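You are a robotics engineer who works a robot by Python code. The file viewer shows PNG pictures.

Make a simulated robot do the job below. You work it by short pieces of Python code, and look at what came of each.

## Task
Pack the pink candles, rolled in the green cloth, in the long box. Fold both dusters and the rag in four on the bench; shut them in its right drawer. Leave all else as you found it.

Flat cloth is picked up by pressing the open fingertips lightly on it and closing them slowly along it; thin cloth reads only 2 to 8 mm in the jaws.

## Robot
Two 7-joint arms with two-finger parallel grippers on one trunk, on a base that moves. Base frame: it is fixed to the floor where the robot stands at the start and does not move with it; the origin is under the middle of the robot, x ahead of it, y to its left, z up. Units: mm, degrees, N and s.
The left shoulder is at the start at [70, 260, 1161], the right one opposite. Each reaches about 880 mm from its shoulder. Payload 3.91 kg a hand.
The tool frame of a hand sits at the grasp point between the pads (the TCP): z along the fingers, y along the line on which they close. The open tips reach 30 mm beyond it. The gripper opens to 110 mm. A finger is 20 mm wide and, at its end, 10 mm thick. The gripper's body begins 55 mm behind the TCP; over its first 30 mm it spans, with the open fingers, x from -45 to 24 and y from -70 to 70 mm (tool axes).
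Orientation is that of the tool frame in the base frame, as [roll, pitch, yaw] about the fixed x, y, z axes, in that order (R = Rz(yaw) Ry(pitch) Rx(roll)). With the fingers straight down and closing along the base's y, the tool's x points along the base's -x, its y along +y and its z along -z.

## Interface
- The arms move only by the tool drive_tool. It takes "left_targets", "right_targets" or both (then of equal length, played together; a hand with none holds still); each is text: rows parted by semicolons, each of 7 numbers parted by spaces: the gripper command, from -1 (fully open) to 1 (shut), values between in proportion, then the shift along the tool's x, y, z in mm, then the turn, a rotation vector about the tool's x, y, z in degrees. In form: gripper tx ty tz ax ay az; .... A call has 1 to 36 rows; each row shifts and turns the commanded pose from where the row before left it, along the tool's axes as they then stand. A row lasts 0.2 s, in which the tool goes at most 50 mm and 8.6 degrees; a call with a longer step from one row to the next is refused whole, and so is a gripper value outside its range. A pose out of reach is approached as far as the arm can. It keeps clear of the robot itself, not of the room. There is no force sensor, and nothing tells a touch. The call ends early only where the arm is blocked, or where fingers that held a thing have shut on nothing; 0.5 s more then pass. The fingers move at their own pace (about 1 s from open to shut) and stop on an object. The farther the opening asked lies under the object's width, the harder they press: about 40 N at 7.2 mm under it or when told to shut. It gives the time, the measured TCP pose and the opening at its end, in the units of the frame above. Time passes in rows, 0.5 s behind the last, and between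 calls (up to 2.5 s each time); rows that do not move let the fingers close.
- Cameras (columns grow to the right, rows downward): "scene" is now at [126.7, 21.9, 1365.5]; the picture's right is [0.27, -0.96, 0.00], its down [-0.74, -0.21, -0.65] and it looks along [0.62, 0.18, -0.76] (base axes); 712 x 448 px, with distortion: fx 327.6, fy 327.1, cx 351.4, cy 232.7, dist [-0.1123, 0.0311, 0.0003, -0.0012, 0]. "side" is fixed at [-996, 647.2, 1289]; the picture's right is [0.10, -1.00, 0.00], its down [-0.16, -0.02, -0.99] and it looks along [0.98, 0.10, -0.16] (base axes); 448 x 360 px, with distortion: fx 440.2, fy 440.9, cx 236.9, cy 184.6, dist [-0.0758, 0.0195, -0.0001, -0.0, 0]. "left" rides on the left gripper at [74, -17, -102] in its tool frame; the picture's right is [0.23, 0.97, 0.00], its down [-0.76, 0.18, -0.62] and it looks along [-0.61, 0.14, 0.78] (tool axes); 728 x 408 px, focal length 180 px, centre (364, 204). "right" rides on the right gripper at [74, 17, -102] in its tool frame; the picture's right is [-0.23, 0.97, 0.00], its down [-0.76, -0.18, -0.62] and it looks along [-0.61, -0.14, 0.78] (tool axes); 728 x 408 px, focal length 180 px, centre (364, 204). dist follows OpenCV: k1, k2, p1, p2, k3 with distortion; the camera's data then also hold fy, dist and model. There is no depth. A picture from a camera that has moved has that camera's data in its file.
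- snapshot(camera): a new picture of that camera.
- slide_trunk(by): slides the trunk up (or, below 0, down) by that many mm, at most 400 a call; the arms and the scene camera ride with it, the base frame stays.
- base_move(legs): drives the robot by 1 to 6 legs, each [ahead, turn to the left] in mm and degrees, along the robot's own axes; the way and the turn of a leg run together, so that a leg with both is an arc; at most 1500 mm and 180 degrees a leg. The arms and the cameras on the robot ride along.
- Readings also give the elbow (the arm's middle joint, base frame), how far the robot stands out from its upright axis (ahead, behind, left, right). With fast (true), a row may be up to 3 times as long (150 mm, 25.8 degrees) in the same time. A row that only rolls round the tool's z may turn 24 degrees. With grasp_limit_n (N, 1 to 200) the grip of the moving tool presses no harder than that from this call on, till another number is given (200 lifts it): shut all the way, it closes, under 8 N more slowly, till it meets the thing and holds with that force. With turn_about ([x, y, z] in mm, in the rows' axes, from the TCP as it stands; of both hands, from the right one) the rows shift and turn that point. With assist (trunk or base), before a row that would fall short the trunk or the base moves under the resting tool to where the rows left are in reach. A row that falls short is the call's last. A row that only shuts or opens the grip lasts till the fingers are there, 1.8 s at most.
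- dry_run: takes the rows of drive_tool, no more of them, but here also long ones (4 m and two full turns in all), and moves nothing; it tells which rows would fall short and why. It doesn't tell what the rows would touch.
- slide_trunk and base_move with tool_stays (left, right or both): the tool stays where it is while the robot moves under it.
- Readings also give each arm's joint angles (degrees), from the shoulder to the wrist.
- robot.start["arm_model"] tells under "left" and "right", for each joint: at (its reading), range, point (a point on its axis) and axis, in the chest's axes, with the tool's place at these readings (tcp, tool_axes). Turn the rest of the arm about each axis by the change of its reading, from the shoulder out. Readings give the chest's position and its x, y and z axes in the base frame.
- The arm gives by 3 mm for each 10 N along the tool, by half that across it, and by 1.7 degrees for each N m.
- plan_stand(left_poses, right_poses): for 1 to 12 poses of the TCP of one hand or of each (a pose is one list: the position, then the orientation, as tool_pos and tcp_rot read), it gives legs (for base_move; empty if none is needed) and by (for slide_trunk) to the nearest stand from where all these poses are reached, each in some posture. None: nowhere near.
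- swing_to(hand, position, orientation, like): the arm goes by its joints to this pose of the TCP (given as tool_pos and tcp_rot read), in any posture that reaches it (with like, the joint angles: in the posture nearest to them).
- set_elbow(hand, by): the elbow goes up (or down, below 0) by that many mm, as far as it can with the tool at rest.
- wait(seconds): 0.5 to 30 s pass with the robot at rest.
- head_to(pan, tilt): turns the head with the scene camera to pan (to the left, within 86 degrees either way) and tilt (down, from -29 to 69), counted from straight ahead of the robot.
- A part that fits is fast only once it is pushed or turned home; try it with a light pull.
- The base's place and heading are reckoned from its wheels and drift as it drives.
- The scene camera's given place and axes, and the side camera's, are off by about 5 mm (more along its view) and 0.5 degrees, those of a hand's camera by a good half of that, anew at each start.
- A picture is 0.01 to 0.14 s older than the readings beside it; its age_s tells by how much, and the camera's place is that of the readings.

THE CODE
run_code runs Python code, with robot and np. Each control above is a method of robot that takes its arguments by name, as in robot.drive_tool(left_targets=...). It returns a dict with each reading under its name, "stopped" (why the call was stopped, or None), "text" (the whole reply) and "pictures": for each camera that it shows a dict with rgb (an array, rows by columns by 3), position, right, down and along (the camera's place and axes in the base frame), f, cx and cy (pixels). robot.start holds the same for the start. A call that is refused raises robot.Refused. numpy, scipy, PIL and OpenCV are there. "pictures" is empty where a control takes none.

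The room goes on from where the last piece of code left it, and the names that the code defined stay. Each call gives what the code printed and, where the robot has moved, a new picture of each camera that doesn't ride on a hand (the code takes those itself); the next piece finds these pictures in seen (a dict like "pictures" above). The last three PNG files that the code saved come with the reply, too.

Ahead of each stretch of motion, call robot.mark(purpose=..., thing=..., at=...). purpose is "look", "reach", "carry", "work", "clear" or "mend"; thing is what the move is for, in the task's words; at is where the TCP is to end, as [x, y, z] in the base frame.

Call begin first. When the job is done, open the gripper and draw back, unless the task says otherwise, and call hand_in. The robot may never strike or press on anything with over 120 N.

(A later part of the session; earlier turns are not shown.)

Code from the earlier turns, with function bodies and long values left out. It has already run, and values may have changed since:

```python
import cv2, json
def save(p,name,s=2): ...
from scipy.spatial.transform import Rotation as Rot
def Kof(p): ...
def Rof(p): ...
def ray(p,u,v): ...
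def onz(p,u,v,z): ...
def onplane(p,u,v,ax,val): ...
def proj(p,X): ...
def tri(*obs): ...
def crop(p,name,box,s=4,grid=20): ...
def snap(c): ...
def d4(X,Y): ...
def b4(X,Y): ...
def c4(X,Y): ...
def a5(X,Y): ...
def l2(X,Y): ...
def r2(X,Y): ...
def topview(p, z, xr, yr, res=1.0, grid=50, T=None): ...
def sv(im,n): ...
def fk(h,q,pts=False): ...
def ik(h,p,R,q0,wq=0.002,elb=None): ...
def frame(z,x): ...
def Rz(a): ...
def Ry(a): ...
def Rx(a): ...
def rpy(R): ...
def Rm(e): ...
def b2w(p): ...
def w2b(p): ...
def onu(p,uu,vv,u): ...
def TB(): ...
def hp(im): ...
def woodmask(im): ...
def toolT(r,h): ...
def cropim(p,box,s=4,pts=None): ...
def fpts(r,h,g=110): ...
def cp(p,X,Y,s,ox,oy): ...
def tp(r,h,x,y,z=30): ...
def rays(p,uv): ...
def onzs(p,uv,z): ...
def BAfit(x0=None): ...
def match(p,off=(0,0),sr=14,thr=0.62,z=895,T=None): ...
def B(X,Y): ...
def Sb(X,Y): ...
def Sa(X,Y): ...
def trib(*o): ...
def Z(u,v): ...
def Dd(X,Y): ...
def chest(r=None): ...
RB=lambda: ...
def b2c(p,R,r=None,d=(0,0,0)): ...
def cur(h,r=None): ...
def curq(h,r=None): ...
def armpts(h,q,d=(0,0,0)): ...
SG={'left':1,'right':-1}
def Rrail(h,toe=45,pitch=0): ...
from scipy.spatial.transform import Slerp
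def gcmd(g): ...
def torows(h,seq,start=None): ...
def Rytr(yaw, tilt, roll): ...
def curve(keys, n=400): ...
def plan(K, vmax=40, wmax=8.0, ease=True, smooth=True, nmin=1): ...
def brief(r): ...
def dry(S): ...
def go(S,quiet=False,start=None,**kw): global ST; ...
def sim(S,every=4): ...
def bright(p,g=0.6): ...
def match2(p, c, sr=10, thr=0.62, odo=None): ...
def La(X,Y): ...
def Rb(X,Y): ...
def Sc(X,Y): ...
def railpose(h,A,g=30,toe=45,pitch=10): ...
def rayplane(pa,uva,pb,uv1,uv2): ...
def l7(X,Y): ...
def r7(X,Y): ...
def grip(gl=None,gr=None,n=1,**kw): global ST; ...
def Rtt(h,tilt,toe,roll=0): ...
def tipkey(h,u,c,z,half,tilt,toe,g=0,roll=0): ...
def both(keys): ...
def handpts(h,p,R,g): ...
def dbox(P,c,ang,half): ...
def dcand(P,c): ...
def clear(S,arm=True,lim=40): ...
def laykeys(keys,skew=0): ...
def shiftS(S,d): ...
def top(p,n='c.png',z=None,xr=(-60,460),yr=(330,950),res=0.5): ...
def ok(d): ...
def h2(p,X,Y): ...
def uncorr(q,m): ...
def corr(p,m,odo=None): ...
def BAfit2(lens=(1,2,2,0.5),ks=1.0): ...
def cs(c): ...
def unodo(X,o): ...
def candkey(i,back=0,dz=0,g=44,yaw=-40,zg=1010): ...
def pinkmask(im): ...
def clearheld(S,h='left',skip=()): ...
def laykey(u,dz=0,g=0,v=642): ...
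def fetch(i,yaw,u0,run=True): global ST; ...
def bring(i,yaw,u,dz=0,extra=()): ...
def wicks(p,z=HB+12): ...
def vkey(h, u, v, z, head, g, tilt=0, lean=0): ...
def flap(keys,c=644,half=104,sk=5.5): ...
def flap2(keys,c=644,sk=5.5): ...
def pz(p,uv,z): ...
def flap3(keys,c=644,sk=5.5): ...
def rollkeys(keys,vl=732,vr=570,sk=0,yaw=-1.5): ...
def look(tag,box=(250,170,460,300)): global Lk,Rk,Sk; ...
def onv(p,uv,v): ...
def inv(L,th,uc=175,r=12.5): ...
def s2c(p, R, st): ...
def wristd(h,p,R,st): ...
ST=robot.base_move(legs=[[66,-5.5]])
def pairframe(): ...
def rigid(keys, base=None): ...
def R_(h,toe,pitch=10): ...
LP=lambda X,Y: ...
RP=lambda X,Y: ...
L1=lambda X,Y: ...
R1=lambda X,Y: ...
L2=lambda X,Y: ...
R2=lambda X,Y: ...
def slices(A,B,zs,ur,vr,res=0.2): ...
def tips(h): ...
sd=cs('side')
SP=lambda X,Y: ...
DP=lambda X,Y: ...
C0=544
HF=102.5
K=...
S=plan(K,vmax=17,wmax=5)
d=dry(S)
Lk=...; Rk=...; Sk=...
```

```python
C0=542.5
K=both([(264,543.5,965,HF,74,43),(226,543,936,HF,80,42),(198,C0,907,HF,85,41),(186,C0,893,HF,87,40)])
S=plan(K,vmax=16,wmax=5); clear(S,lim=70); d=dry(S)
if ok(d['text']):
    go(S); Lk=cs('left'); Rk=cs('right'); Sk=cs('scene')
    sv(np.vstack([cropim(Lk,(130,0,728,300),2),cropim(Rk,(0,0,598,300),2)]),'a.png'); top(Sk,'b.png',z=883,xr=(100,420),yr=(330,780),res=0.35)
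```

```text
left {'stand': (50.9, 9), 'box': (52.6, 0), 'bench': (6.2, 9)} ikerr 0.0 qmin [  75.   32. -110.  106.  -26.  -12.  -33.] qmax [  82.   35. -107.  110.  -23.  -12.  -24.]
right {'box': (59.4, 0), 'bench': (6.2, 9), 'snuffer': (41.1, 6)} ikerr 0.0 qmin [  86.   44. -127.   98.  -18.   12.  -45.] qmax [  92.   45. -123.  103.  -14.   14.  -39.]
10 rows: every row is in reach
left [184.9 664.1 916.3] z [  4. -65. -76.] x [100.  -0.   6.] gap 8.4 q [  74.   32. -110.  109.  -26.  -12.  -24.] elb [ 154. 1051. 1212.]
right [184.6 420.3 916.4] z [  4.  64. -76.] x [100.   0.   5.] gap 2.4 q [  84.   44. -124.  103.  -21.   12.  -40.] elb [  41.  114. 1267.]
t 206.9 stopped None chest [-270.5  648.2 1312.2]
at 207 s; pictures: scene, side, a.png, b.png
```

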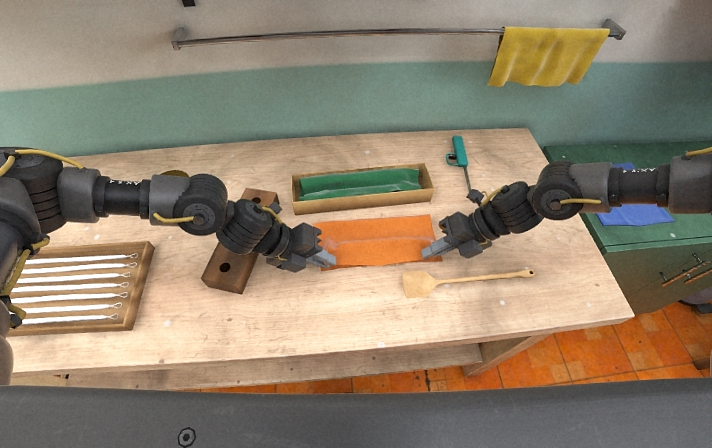

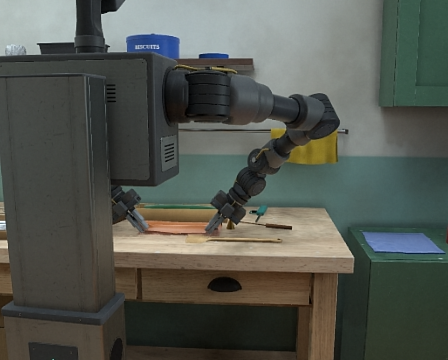

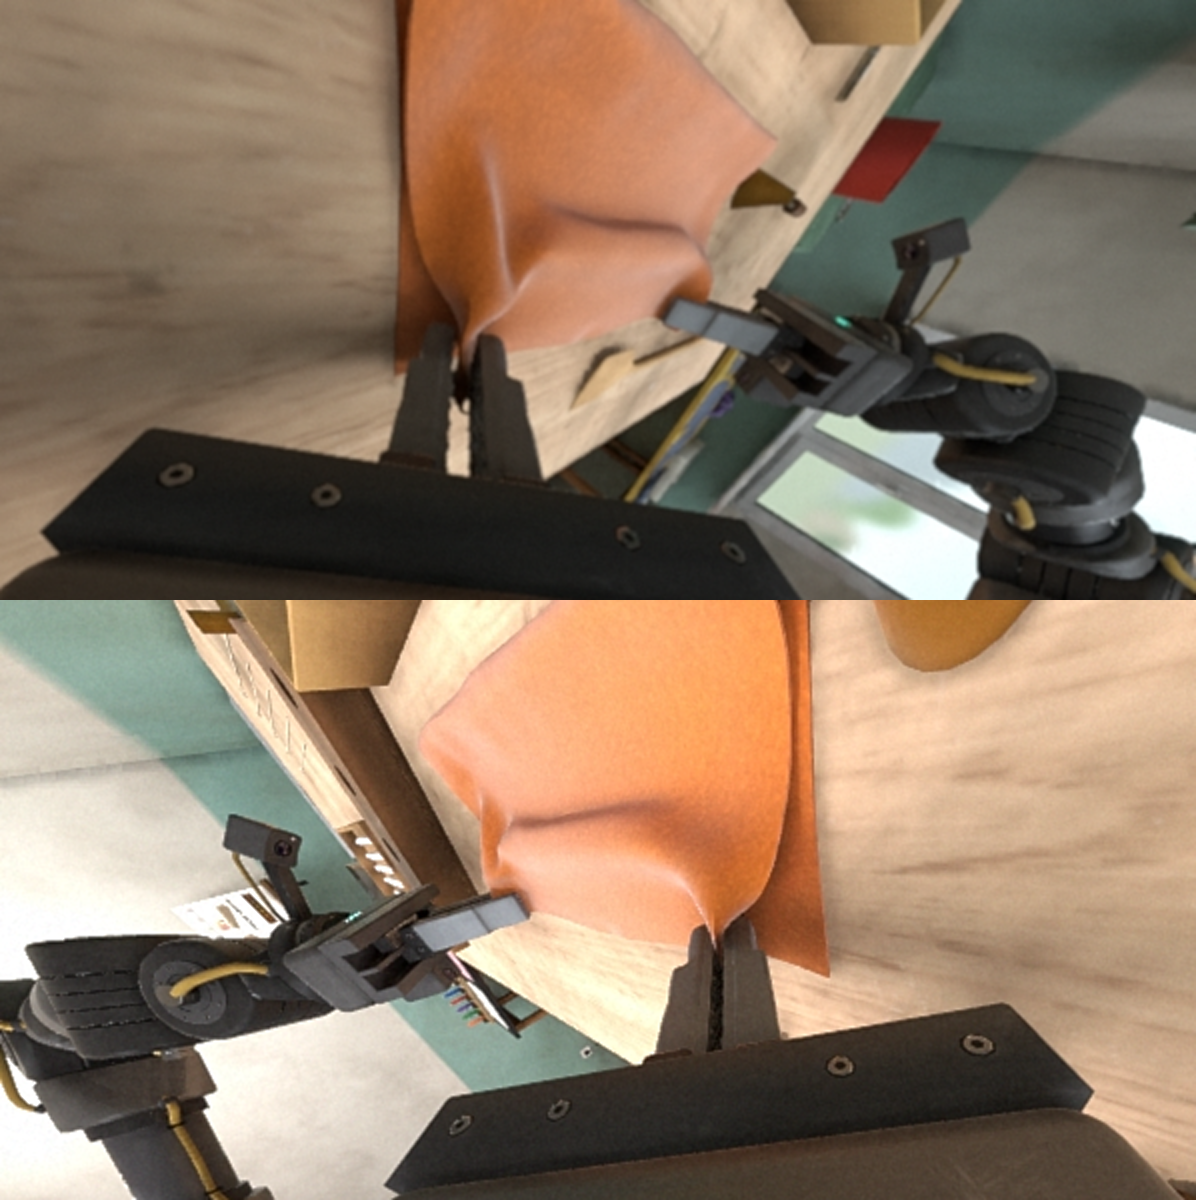

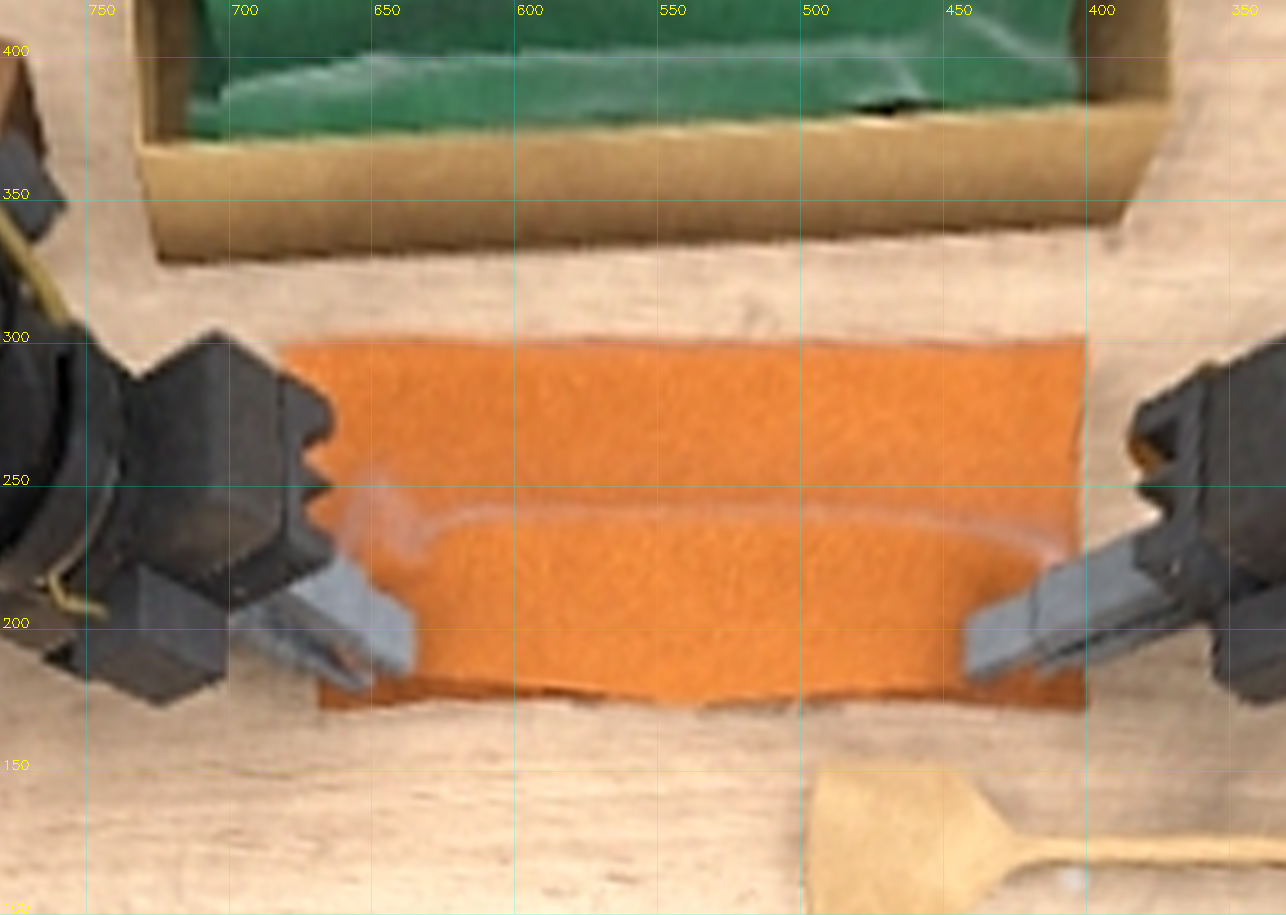

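```python
robot.mark(purpose='clear',thing='orange duster',at=b2w([187,715,935]).tolist())
def release_side(steps,du=0):
    S={}
    for h in SG:
        p,R=cur(h); n=SG[h]*R[:,1]; 
        if n[2]<0: n=-n
        S[h]=[(p+n*(g-4)/2+np.array([du,SG[h]*o,dz]),R,g) for o,dz,g in steps]
    return S
S=release_side([(0,-2,10),(0,-2,17),(2,-2,17),(10,-2,17),(21,-2,17),(33,-2,17),(45,0,17),(54,8,17),(58,18,17)],du=1.5)
clear(S); d=dry(S)
if ok(d['text']):
    go(S); Lk=cs('left'); Rk=cs('right'); Sk=cs('scene')
    sv(np.vstack([cropim(Lk,(130,0,728,300),2),cropim(Rk,(0,0,598,300),2)]),'a.png'); top(Sk,'b.png',z=883,xr=(100,420),yr=(330,780),res=0.35)
```

```text
left {'stand': (21.4, 7), 'bench': (3.3, 5)} ikerr 0.0 qmin [  74.   31. -111.  109.  -27.  -12.  -27.] qmax [  77.   41. -110.  114.  -25.   -8.  -24.]
right {'bench': (3.4, 5)} ikerr 0.0 qmin [  84.   44. -126.  101.  -24.   12.  -44.] qmax [  89.   50. -124.  103.  -21.   19.  -39.]
9 rows: every row is in reach
left [186.8 718.5 939. ] z [  4. -64. -77.] x [100.  -0.   6.] gap 17.4 q [  77.   41. -110.  114.  -28.   -9.  -26.] elb [ 133. 1101. 1234.]
right [185.2 366.1 938.5] z [  4.  64. -77.] x [100.  -0.   5.] gap 17.4 q [  87.   52. -122.  102.  -27.   18.  -44.] elb [   9.   84. 1282.]
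t 209.2 stopped None chest [-270.3  648.3 1311.2]
at 209 s; pictures: scene, side, a.png, b.png
```

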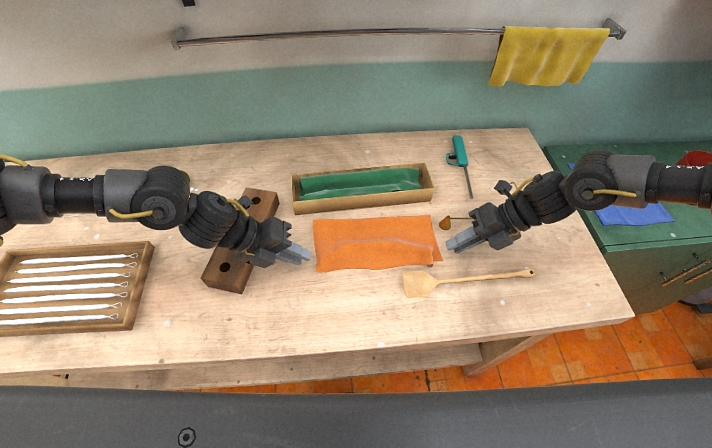

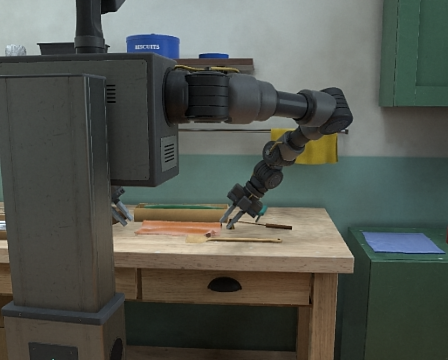

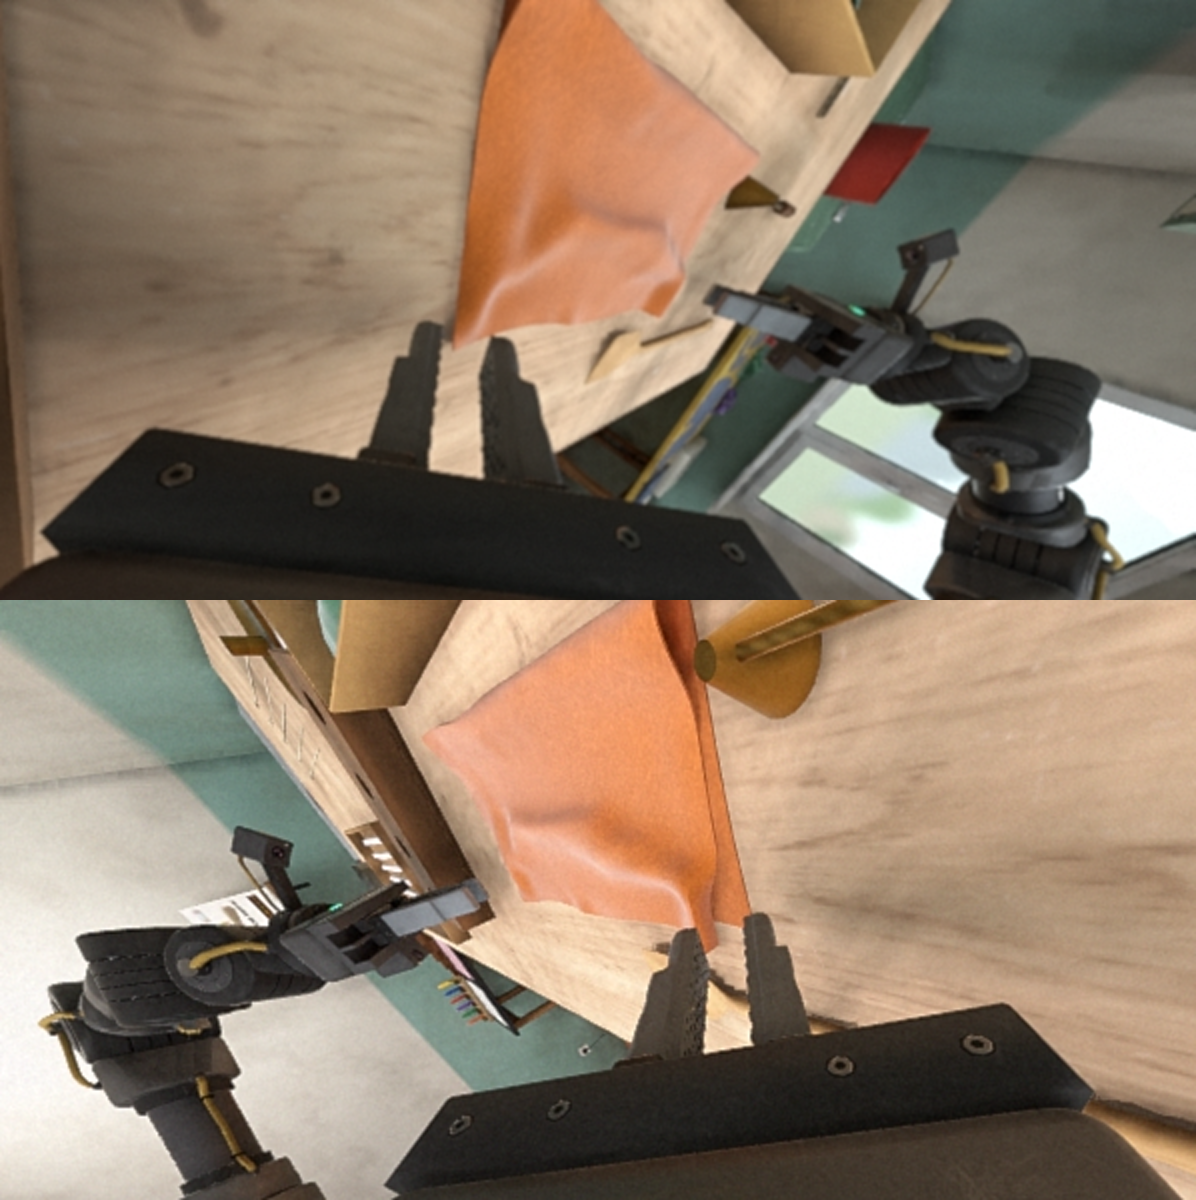

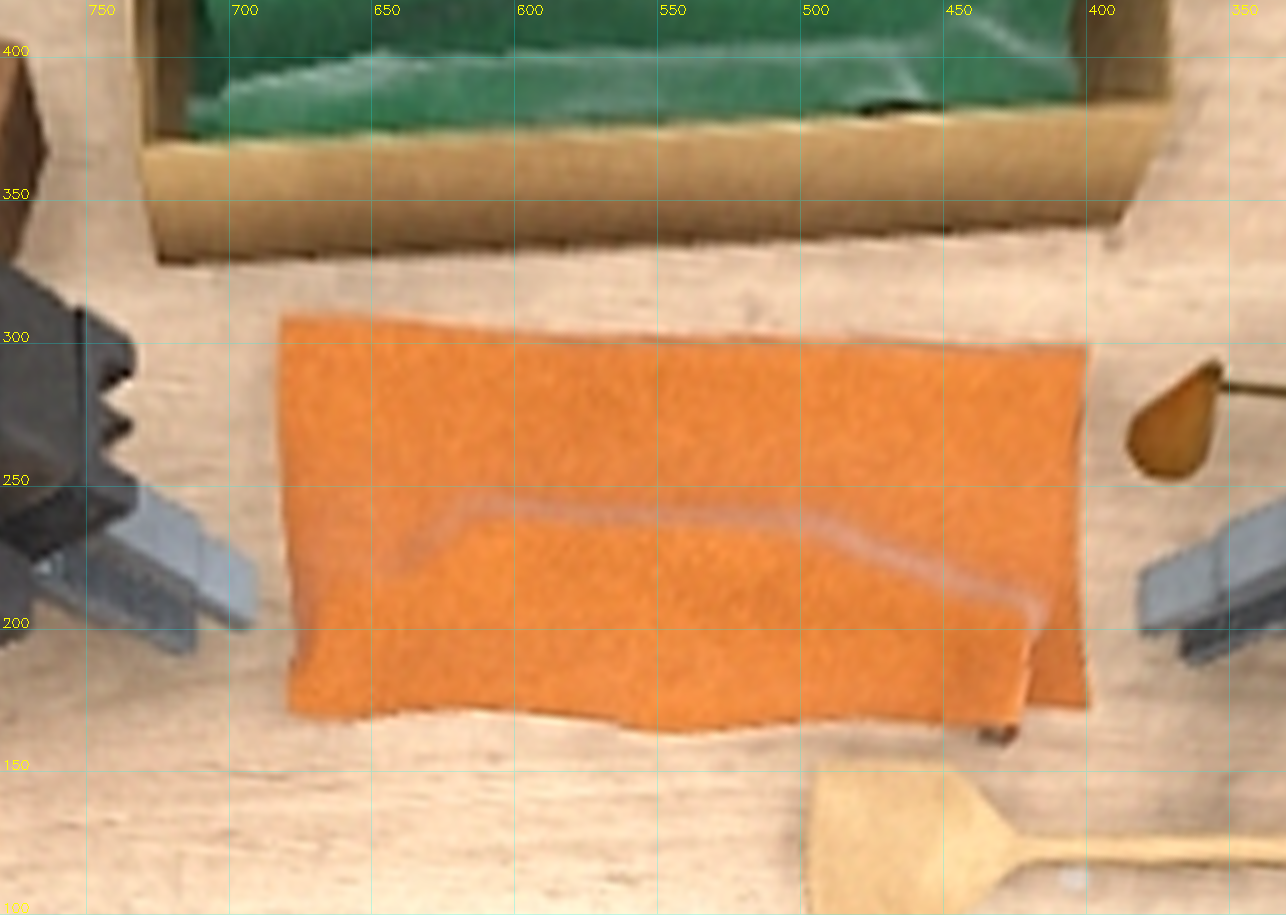

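```python
def heading(): return np.degrees(np.arctan2(*(RB().T@np.array(ST['chest axes'][0]))[[1,0]]))
def chestb(): return w2b(ST['chest position'])
def rel(x,y,z,R,g,hd=None,c=None):
    hd=heading() if hd is None else hd; c=chestb() if c is None else c
    p=Rz(hd)@np.array([x,y,0.])+np.array([c[0],c[1],z]); return (p,Rz(hd)@R,g)
def travel(h,x=690,y=190,z=1100): return rel(x,SG[h]*y,z,R_(h,43),30)
def lkey(u,v,z,g,lean=0,yaw=0,tilt=0):
    # closing along v, tool x toward +u; lean>0: wrist to the left (+v)
    R=Rz(yaw)@Ry(-tilt)@Rx(-lean)@Rytr(0,90,0); return (np.array([u,v,z],float)-30*R[:,2],R,g)
print(heading(),lkey(0,0,0,0,30)[1].round(2))
pr,Rr=cur('right'); T=travel('right'); sl=Slerp([0,1],Rot.from_matrix([Rr,T[1]]))
K={'left':[lkey(205,695,950,22,28,5),lkey(290,649,960,28,0,25)],'right':[(pr+np.array([25,0,55]),sl(0.25).as_matrix(),22),T]}
S=plan(K,vmax=38,wmax=8); clear(S,lim=60); d=dry(S)
if ok(d['text']):
    robot.mark(purpose='reach',thing='orange duster',at=b2w([238,412,910]).tolist())
    go(S,quiet=True); ST=robot.base_move(legs=[[0,-25]]); brief(ST); print(heading())
    Lk=cs('left'); Rk=cs('right'); Sk=cs('scene')
    for p,c in((Sk,'scene'),(Lk,'left')): match2(p['raw'],c)
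    top(Sk,'b.png',z=883,xr=(100,420),yr=(330,780),res=0.35); top(Lk,'a.png',z=882,xr=(120,340),yr=(300,600),res=0.25)
```

```text
-4.689616807246244 [[ 1.   0.   0. ]
 [ 0.  -0.9 -0.5]
 [ 0.   0.5 -0.9]]
left {'stand': (39.3, 0), 'box': (39.4, 10), 'bench': (33.8, 0)} ikerr 0.0 qmin [  80.    2. -114.   77.  -68.  -10.  -21.] qmax [  96.   39. -109.  115.  -32.   11.   17.]
right {'bench': (35.5, 0), 'snuffer': (49.2, 1)} ikerr 0.0 qmin [  81.   46. -121.   93.  -26.   -9.  -97.] qmax [  91.   59. -111.  114.   18.   15.  -46.]
11 rows: every row is in reach
left [238.  410.  989.7] z [  -0.    0. -100.] x [100.  -0.  -0.] gap 28.4 q [  96.    1. -114.   77.  -68.   11.   16.] elb [ 238.  633. 1336.]
right [ 234.   140.3 1099.8] z [ 96.  23. -17.] x [17.  4. 99.] gap 29.5 q [  80.   46. -110.   93.   18.   -4.  -97.] elb [-225.   31. 1253.]
t 213.6 stopped None chest [-269.6  649.  1312.3]
-29.967486627254697
scene 185 [-1.8  0.1] [0.3 0.6]
left 71 [-1.5 -0.4] [0.5 0.5]
at 214 s; pictures: scene, side, b.png, a.png
```

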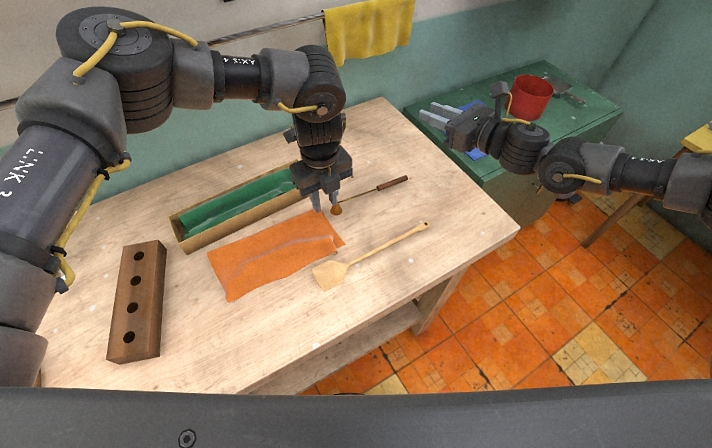

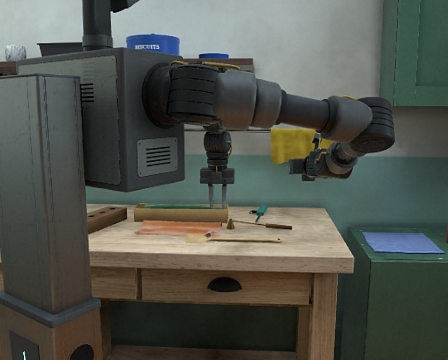

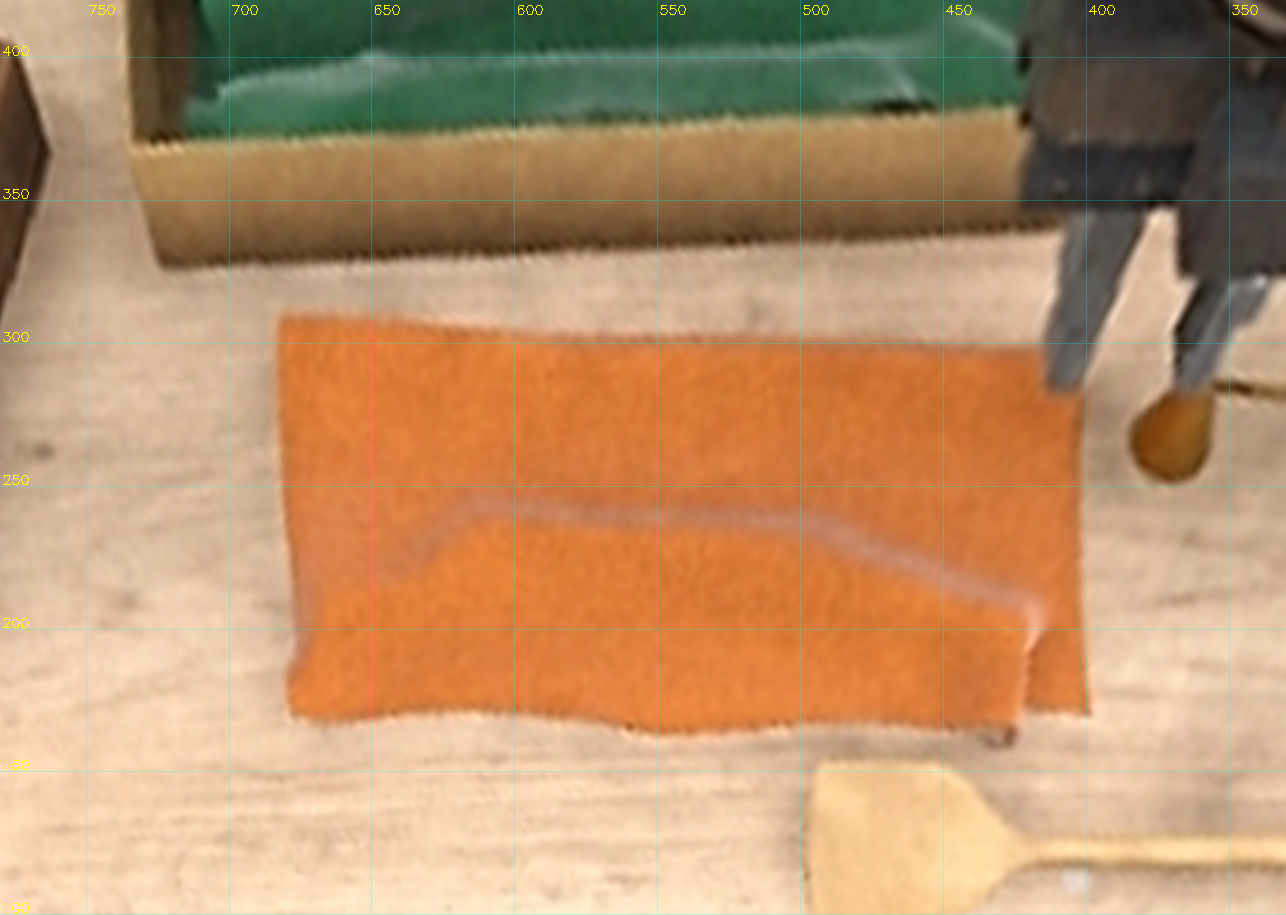

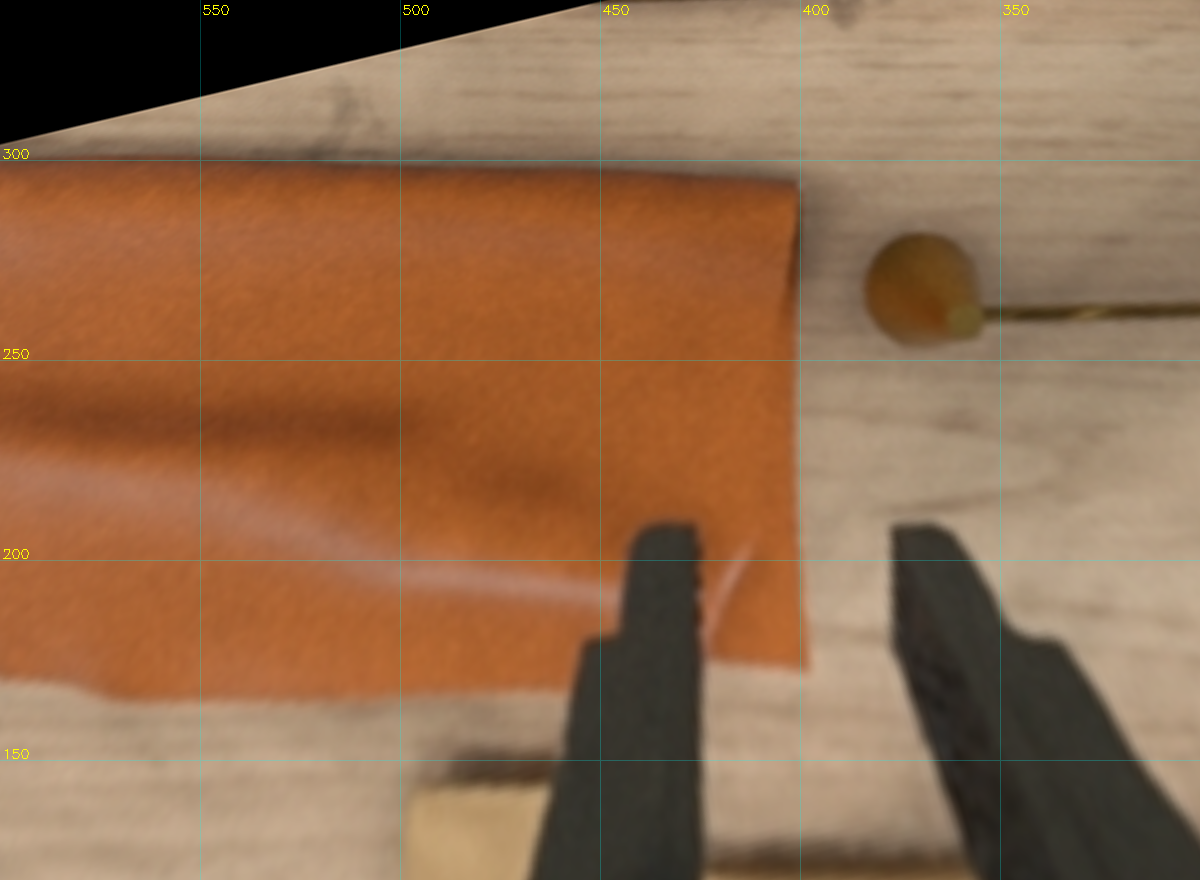

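```python
def enh(im,lo=2,hi=98):
    g=cv2.GaussianBlur(im,(0,0),1.5).astype(float); g=g[...,0]*0.4+g[...,1]*0.6; a,b=np.percentile(g,[lo,hi]); g=np.clip((g-a)/(b-a),0,1)*255
    return np.repeat(g[...,None],3,2).astype(np.uint8)
def avg(c,n=6):
    ps=[cs(c) for _ in range(n)]; q=dict(ps[0]); q['rgb']=np.mean([p['rgb'] for p in ps],0).round().astype(np.uint8); return q
La=avg('left'); Sa=avg('scene')
a=topview(La,882,(160,310),(385,445),0.18,0,TB()); b=topview(Sa,882,(160,310),(385,445),0.18,0,TB())
def enh2(im):
    g=im.astype(float).sum(2); m=(im[...,0].astype(int)-im[...,2])>70; a,b=np.percentile(g[m],[1,99]); g=np.clip((g-a)/(b-a),0,1)*255; return np.repeat(g[...,None],3,2).astype(np.uint8)
sv(np.hstack([topview(La,882,(160,310),(385,445),0.18,10,TB()),enh2(a),topview(Sa,882,(160,310),(385,445),0.18,10,TB()),enh2(b)]),'a.png')
```

```text
at 214 s; pictures: a.png
```

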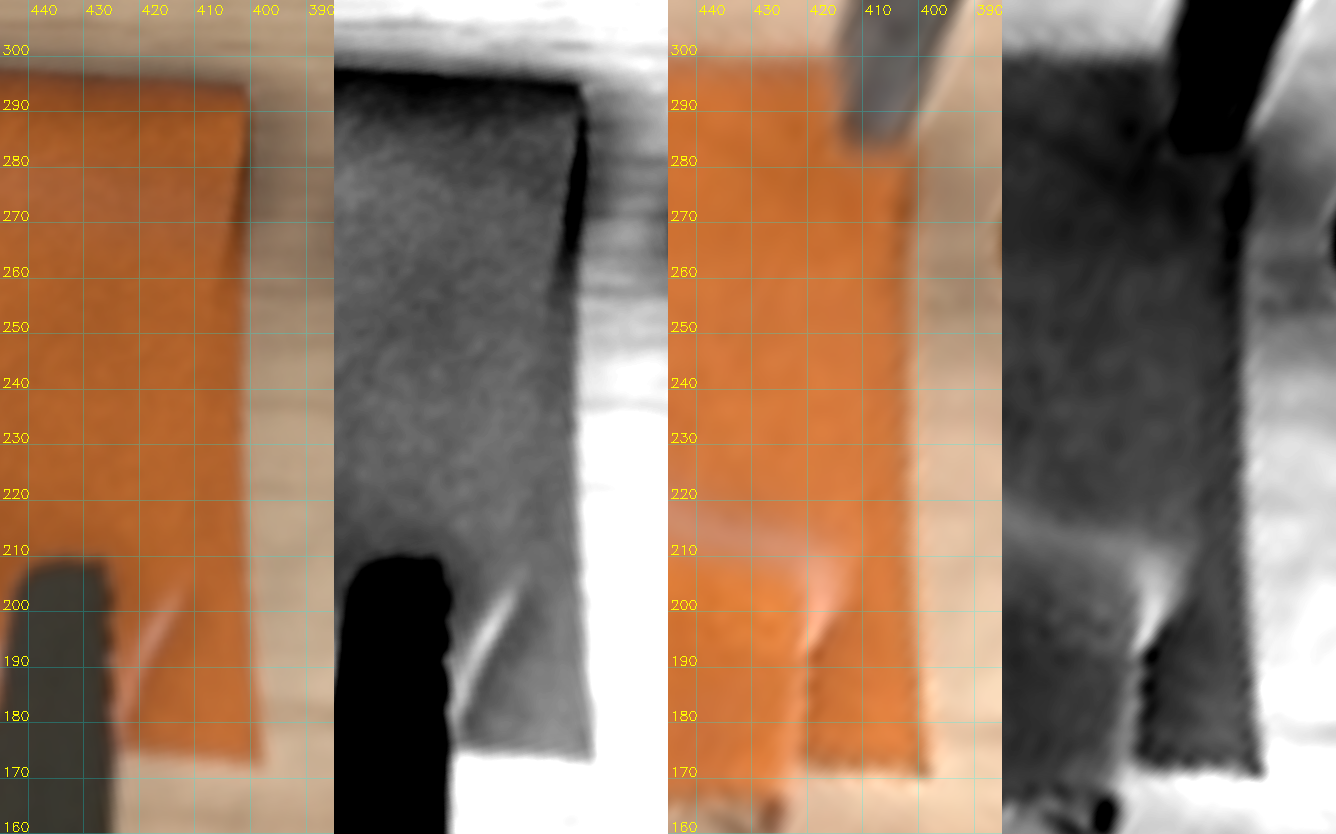

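```python
UP=232; VI=433.5
def pk(z,g,lean): return lkey(UP,VI-max(g,2)/2,z,g,lean)
S={'left':[lkey(236,413,945,28),lkey(234,417,922,28,-1),pk(902,28,-2),pk(890,28,-2),pk(882.5,28,-2),pk(879.2,28,-2),pk(879.2,28,-2),pk(879.2,24,-2.3),pk(879.2,20,-2.7),pk(879.2,16,-3.2),pk(879.2,12,-3.7),pk(879.2,6,-4),pk(879.2,0,-4),pk(879.2,0,-4),pk(879.2,0,-4),pk(879.2,0,-4)]}
clear(S); d=dry(S)
if ok(d['text']):
    go(S); CMD={h:S[h][-1][:2] for h in S}; Lk=cs('left'); Sk=cs('scene')
    sv(cropim(bright(Lk),(200,0,560,230),4),'a.png'); crop(Sk,'b.png',(260,170,400,290),10)
```

```text
left {'bench': (-1.7, 9), 'snuffer': (17.2, 3)} ikerr 0.0 qmin [  88.   -1. -119.   71.  -67.    7.   14.] qmax [  94.    2. -115.   77.  -64.    9.   16.]
16 rows: every row is in reach
left [230.7 427.7 912.7] z [   0.    6. -100.] x [100.  -0.   0.] gap 7.3 q [  88.   -1. -118.   72.  -66.    7.   14.] elb [ 231.  623. 1283.]
right [ 232.4  139.7 1100. ] z [ 96.  23. -17.] x [16.  4. 99.] gap 29.5 q [  80.   46. -110.   93.   18.   -4.  -98.] elb [-225.   31. 1253.]
t 216.9 stopped None chest [-271.4  648.  1312.3]
at 217 s; pictures: scene, side, a.png, b.png
```

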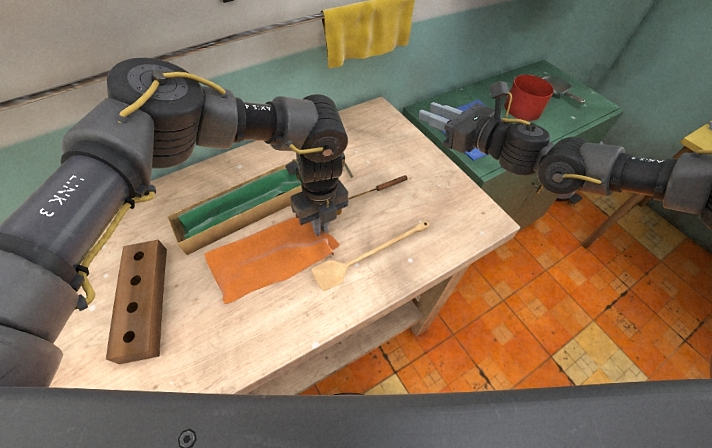

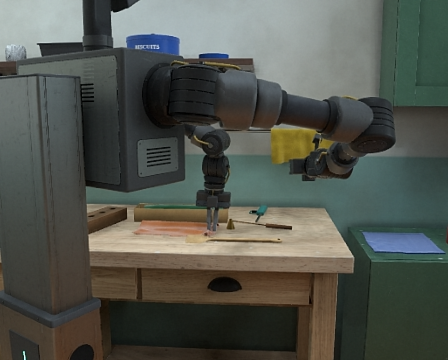

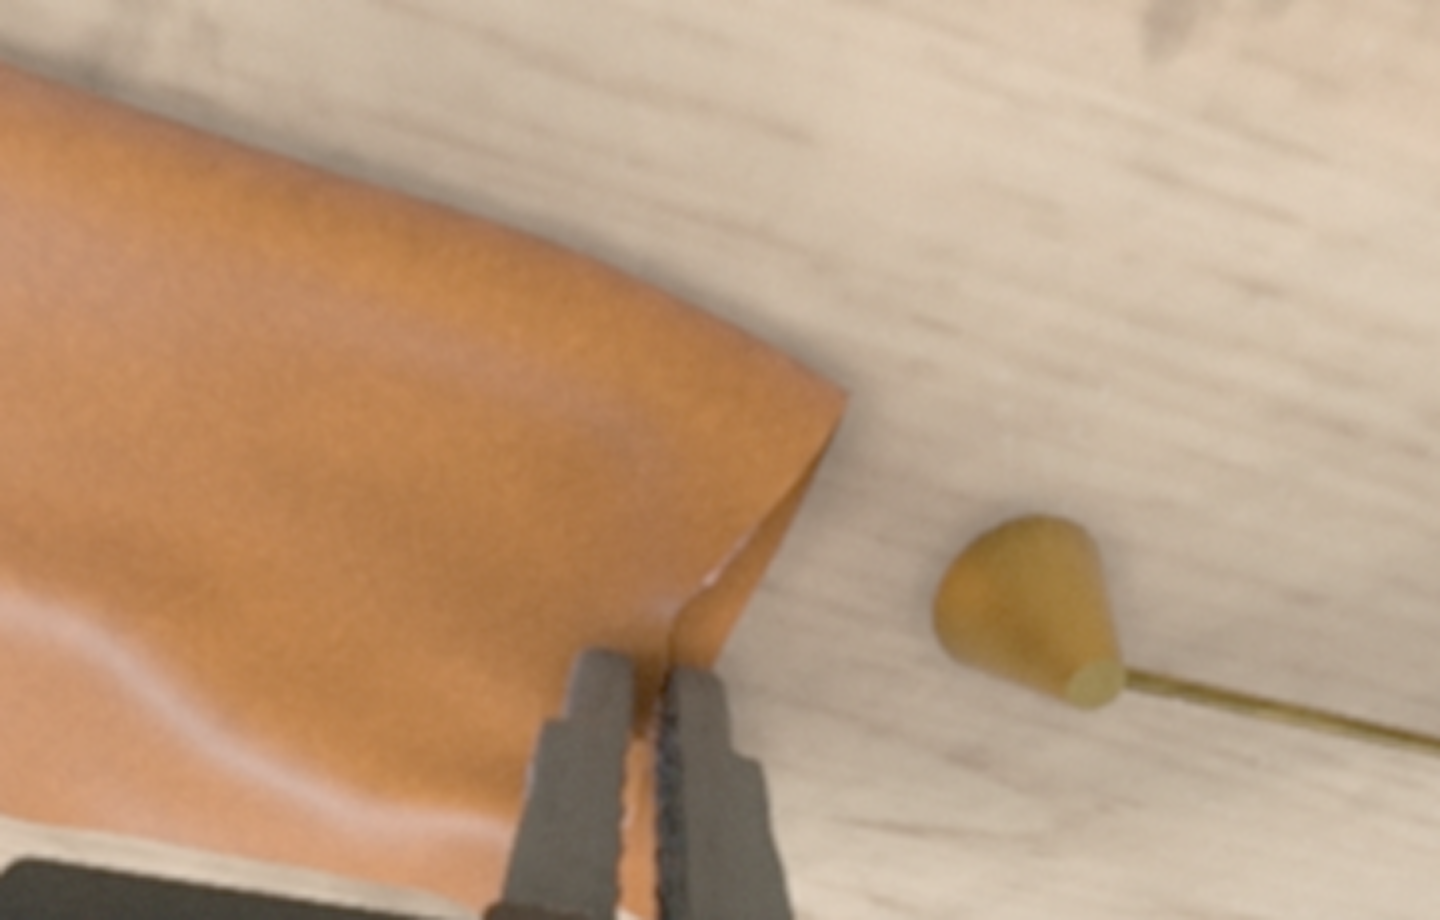

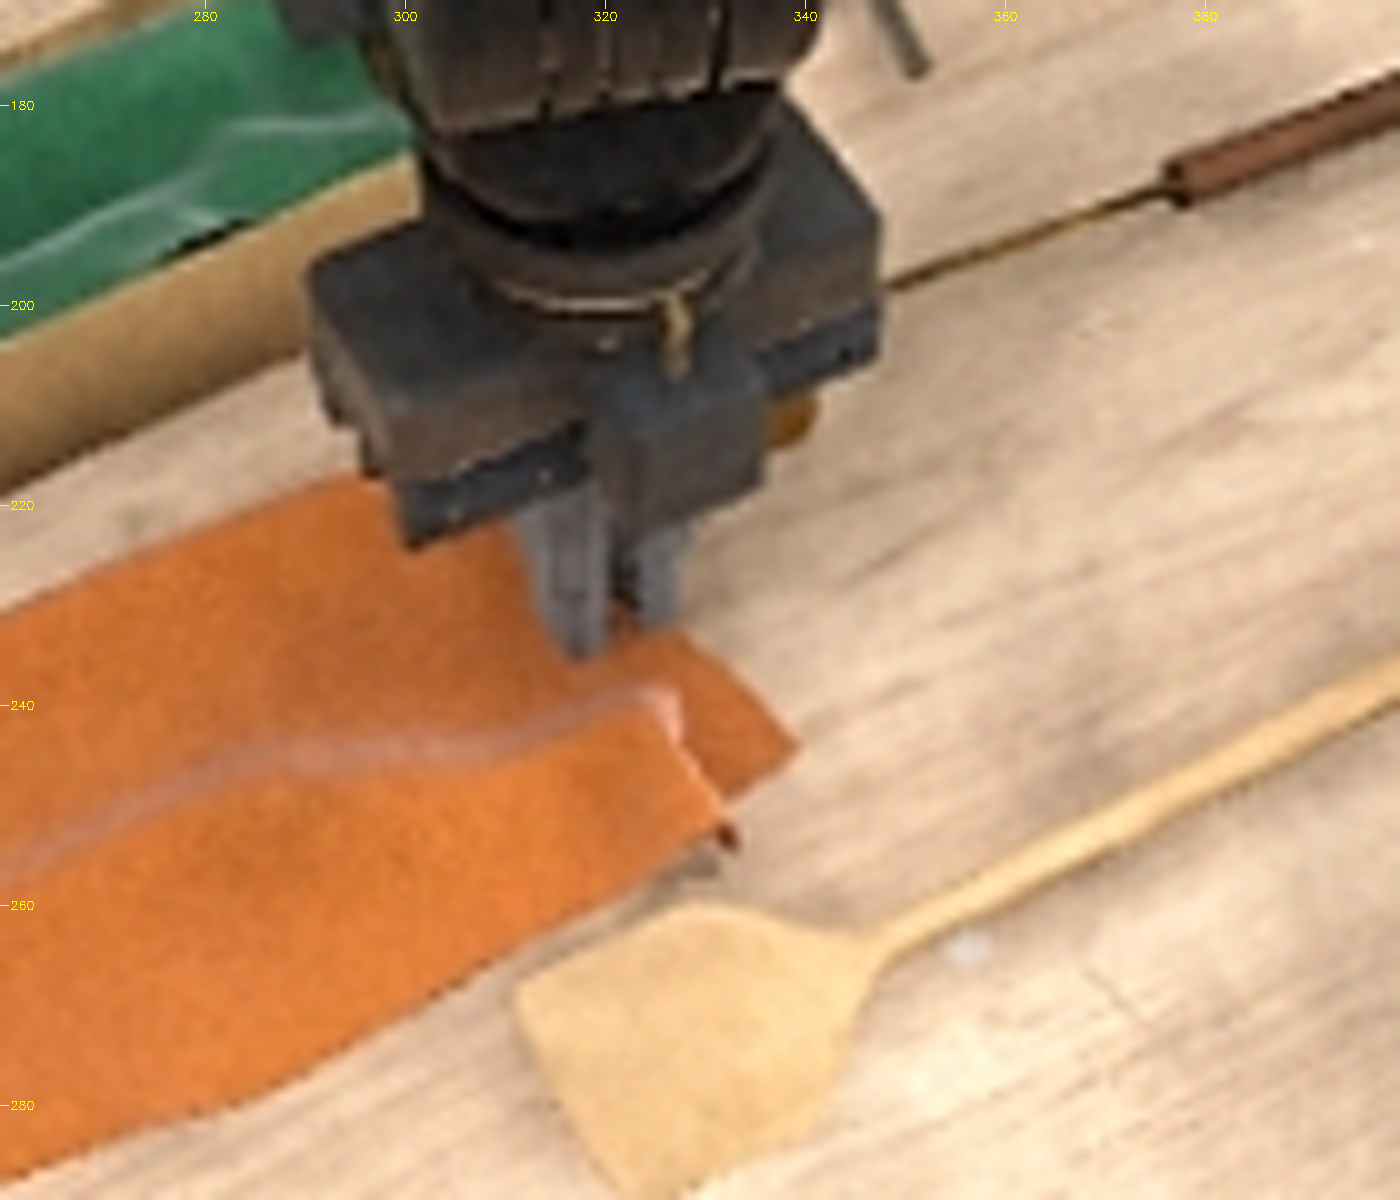

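```python
robot.mark(purpose='work',thing='orange duster',at=b2w([232,668,925]).tolist())
S={'left':[lkey(232,431,884,0,-3),lkey(232,431,893,0,-2),lkey(232,433,903,0,0),lkey(232,436,910,0,1)]}
go(S,start=CMD); Lk=cs('left'); Sk=cs('scene'); sd=cs('side')
sv(cropim(bright(Lk),(200,0,560,230),4),'a.png'); crop(Sk,'b.png',(260,170,400,290),10); crop(sd,'c.png',(160,200,260,250),12)
```

```text
left [230.9 435.1 940.5] z [   0.   -1. -100.] x [100.  -0.   0.] gap 1.8 q [  90.    5. -115.   81.  -65.    4.   17.] elb [ 251.  654. 1302.]
right [ 233.1  139.4 1099.7] z [ 96.  23. -17.] x [17.  4. 99.] gap 29.5 q [  80.   46. -110.   93.   18.   -4.  -98.] elb [-225.   31. 1253.]
t 218.3 stopped None chest [-270.6  647.7 1312.3]
at 218 s; pictures: scene, side, a.png, b.png, c.png
```

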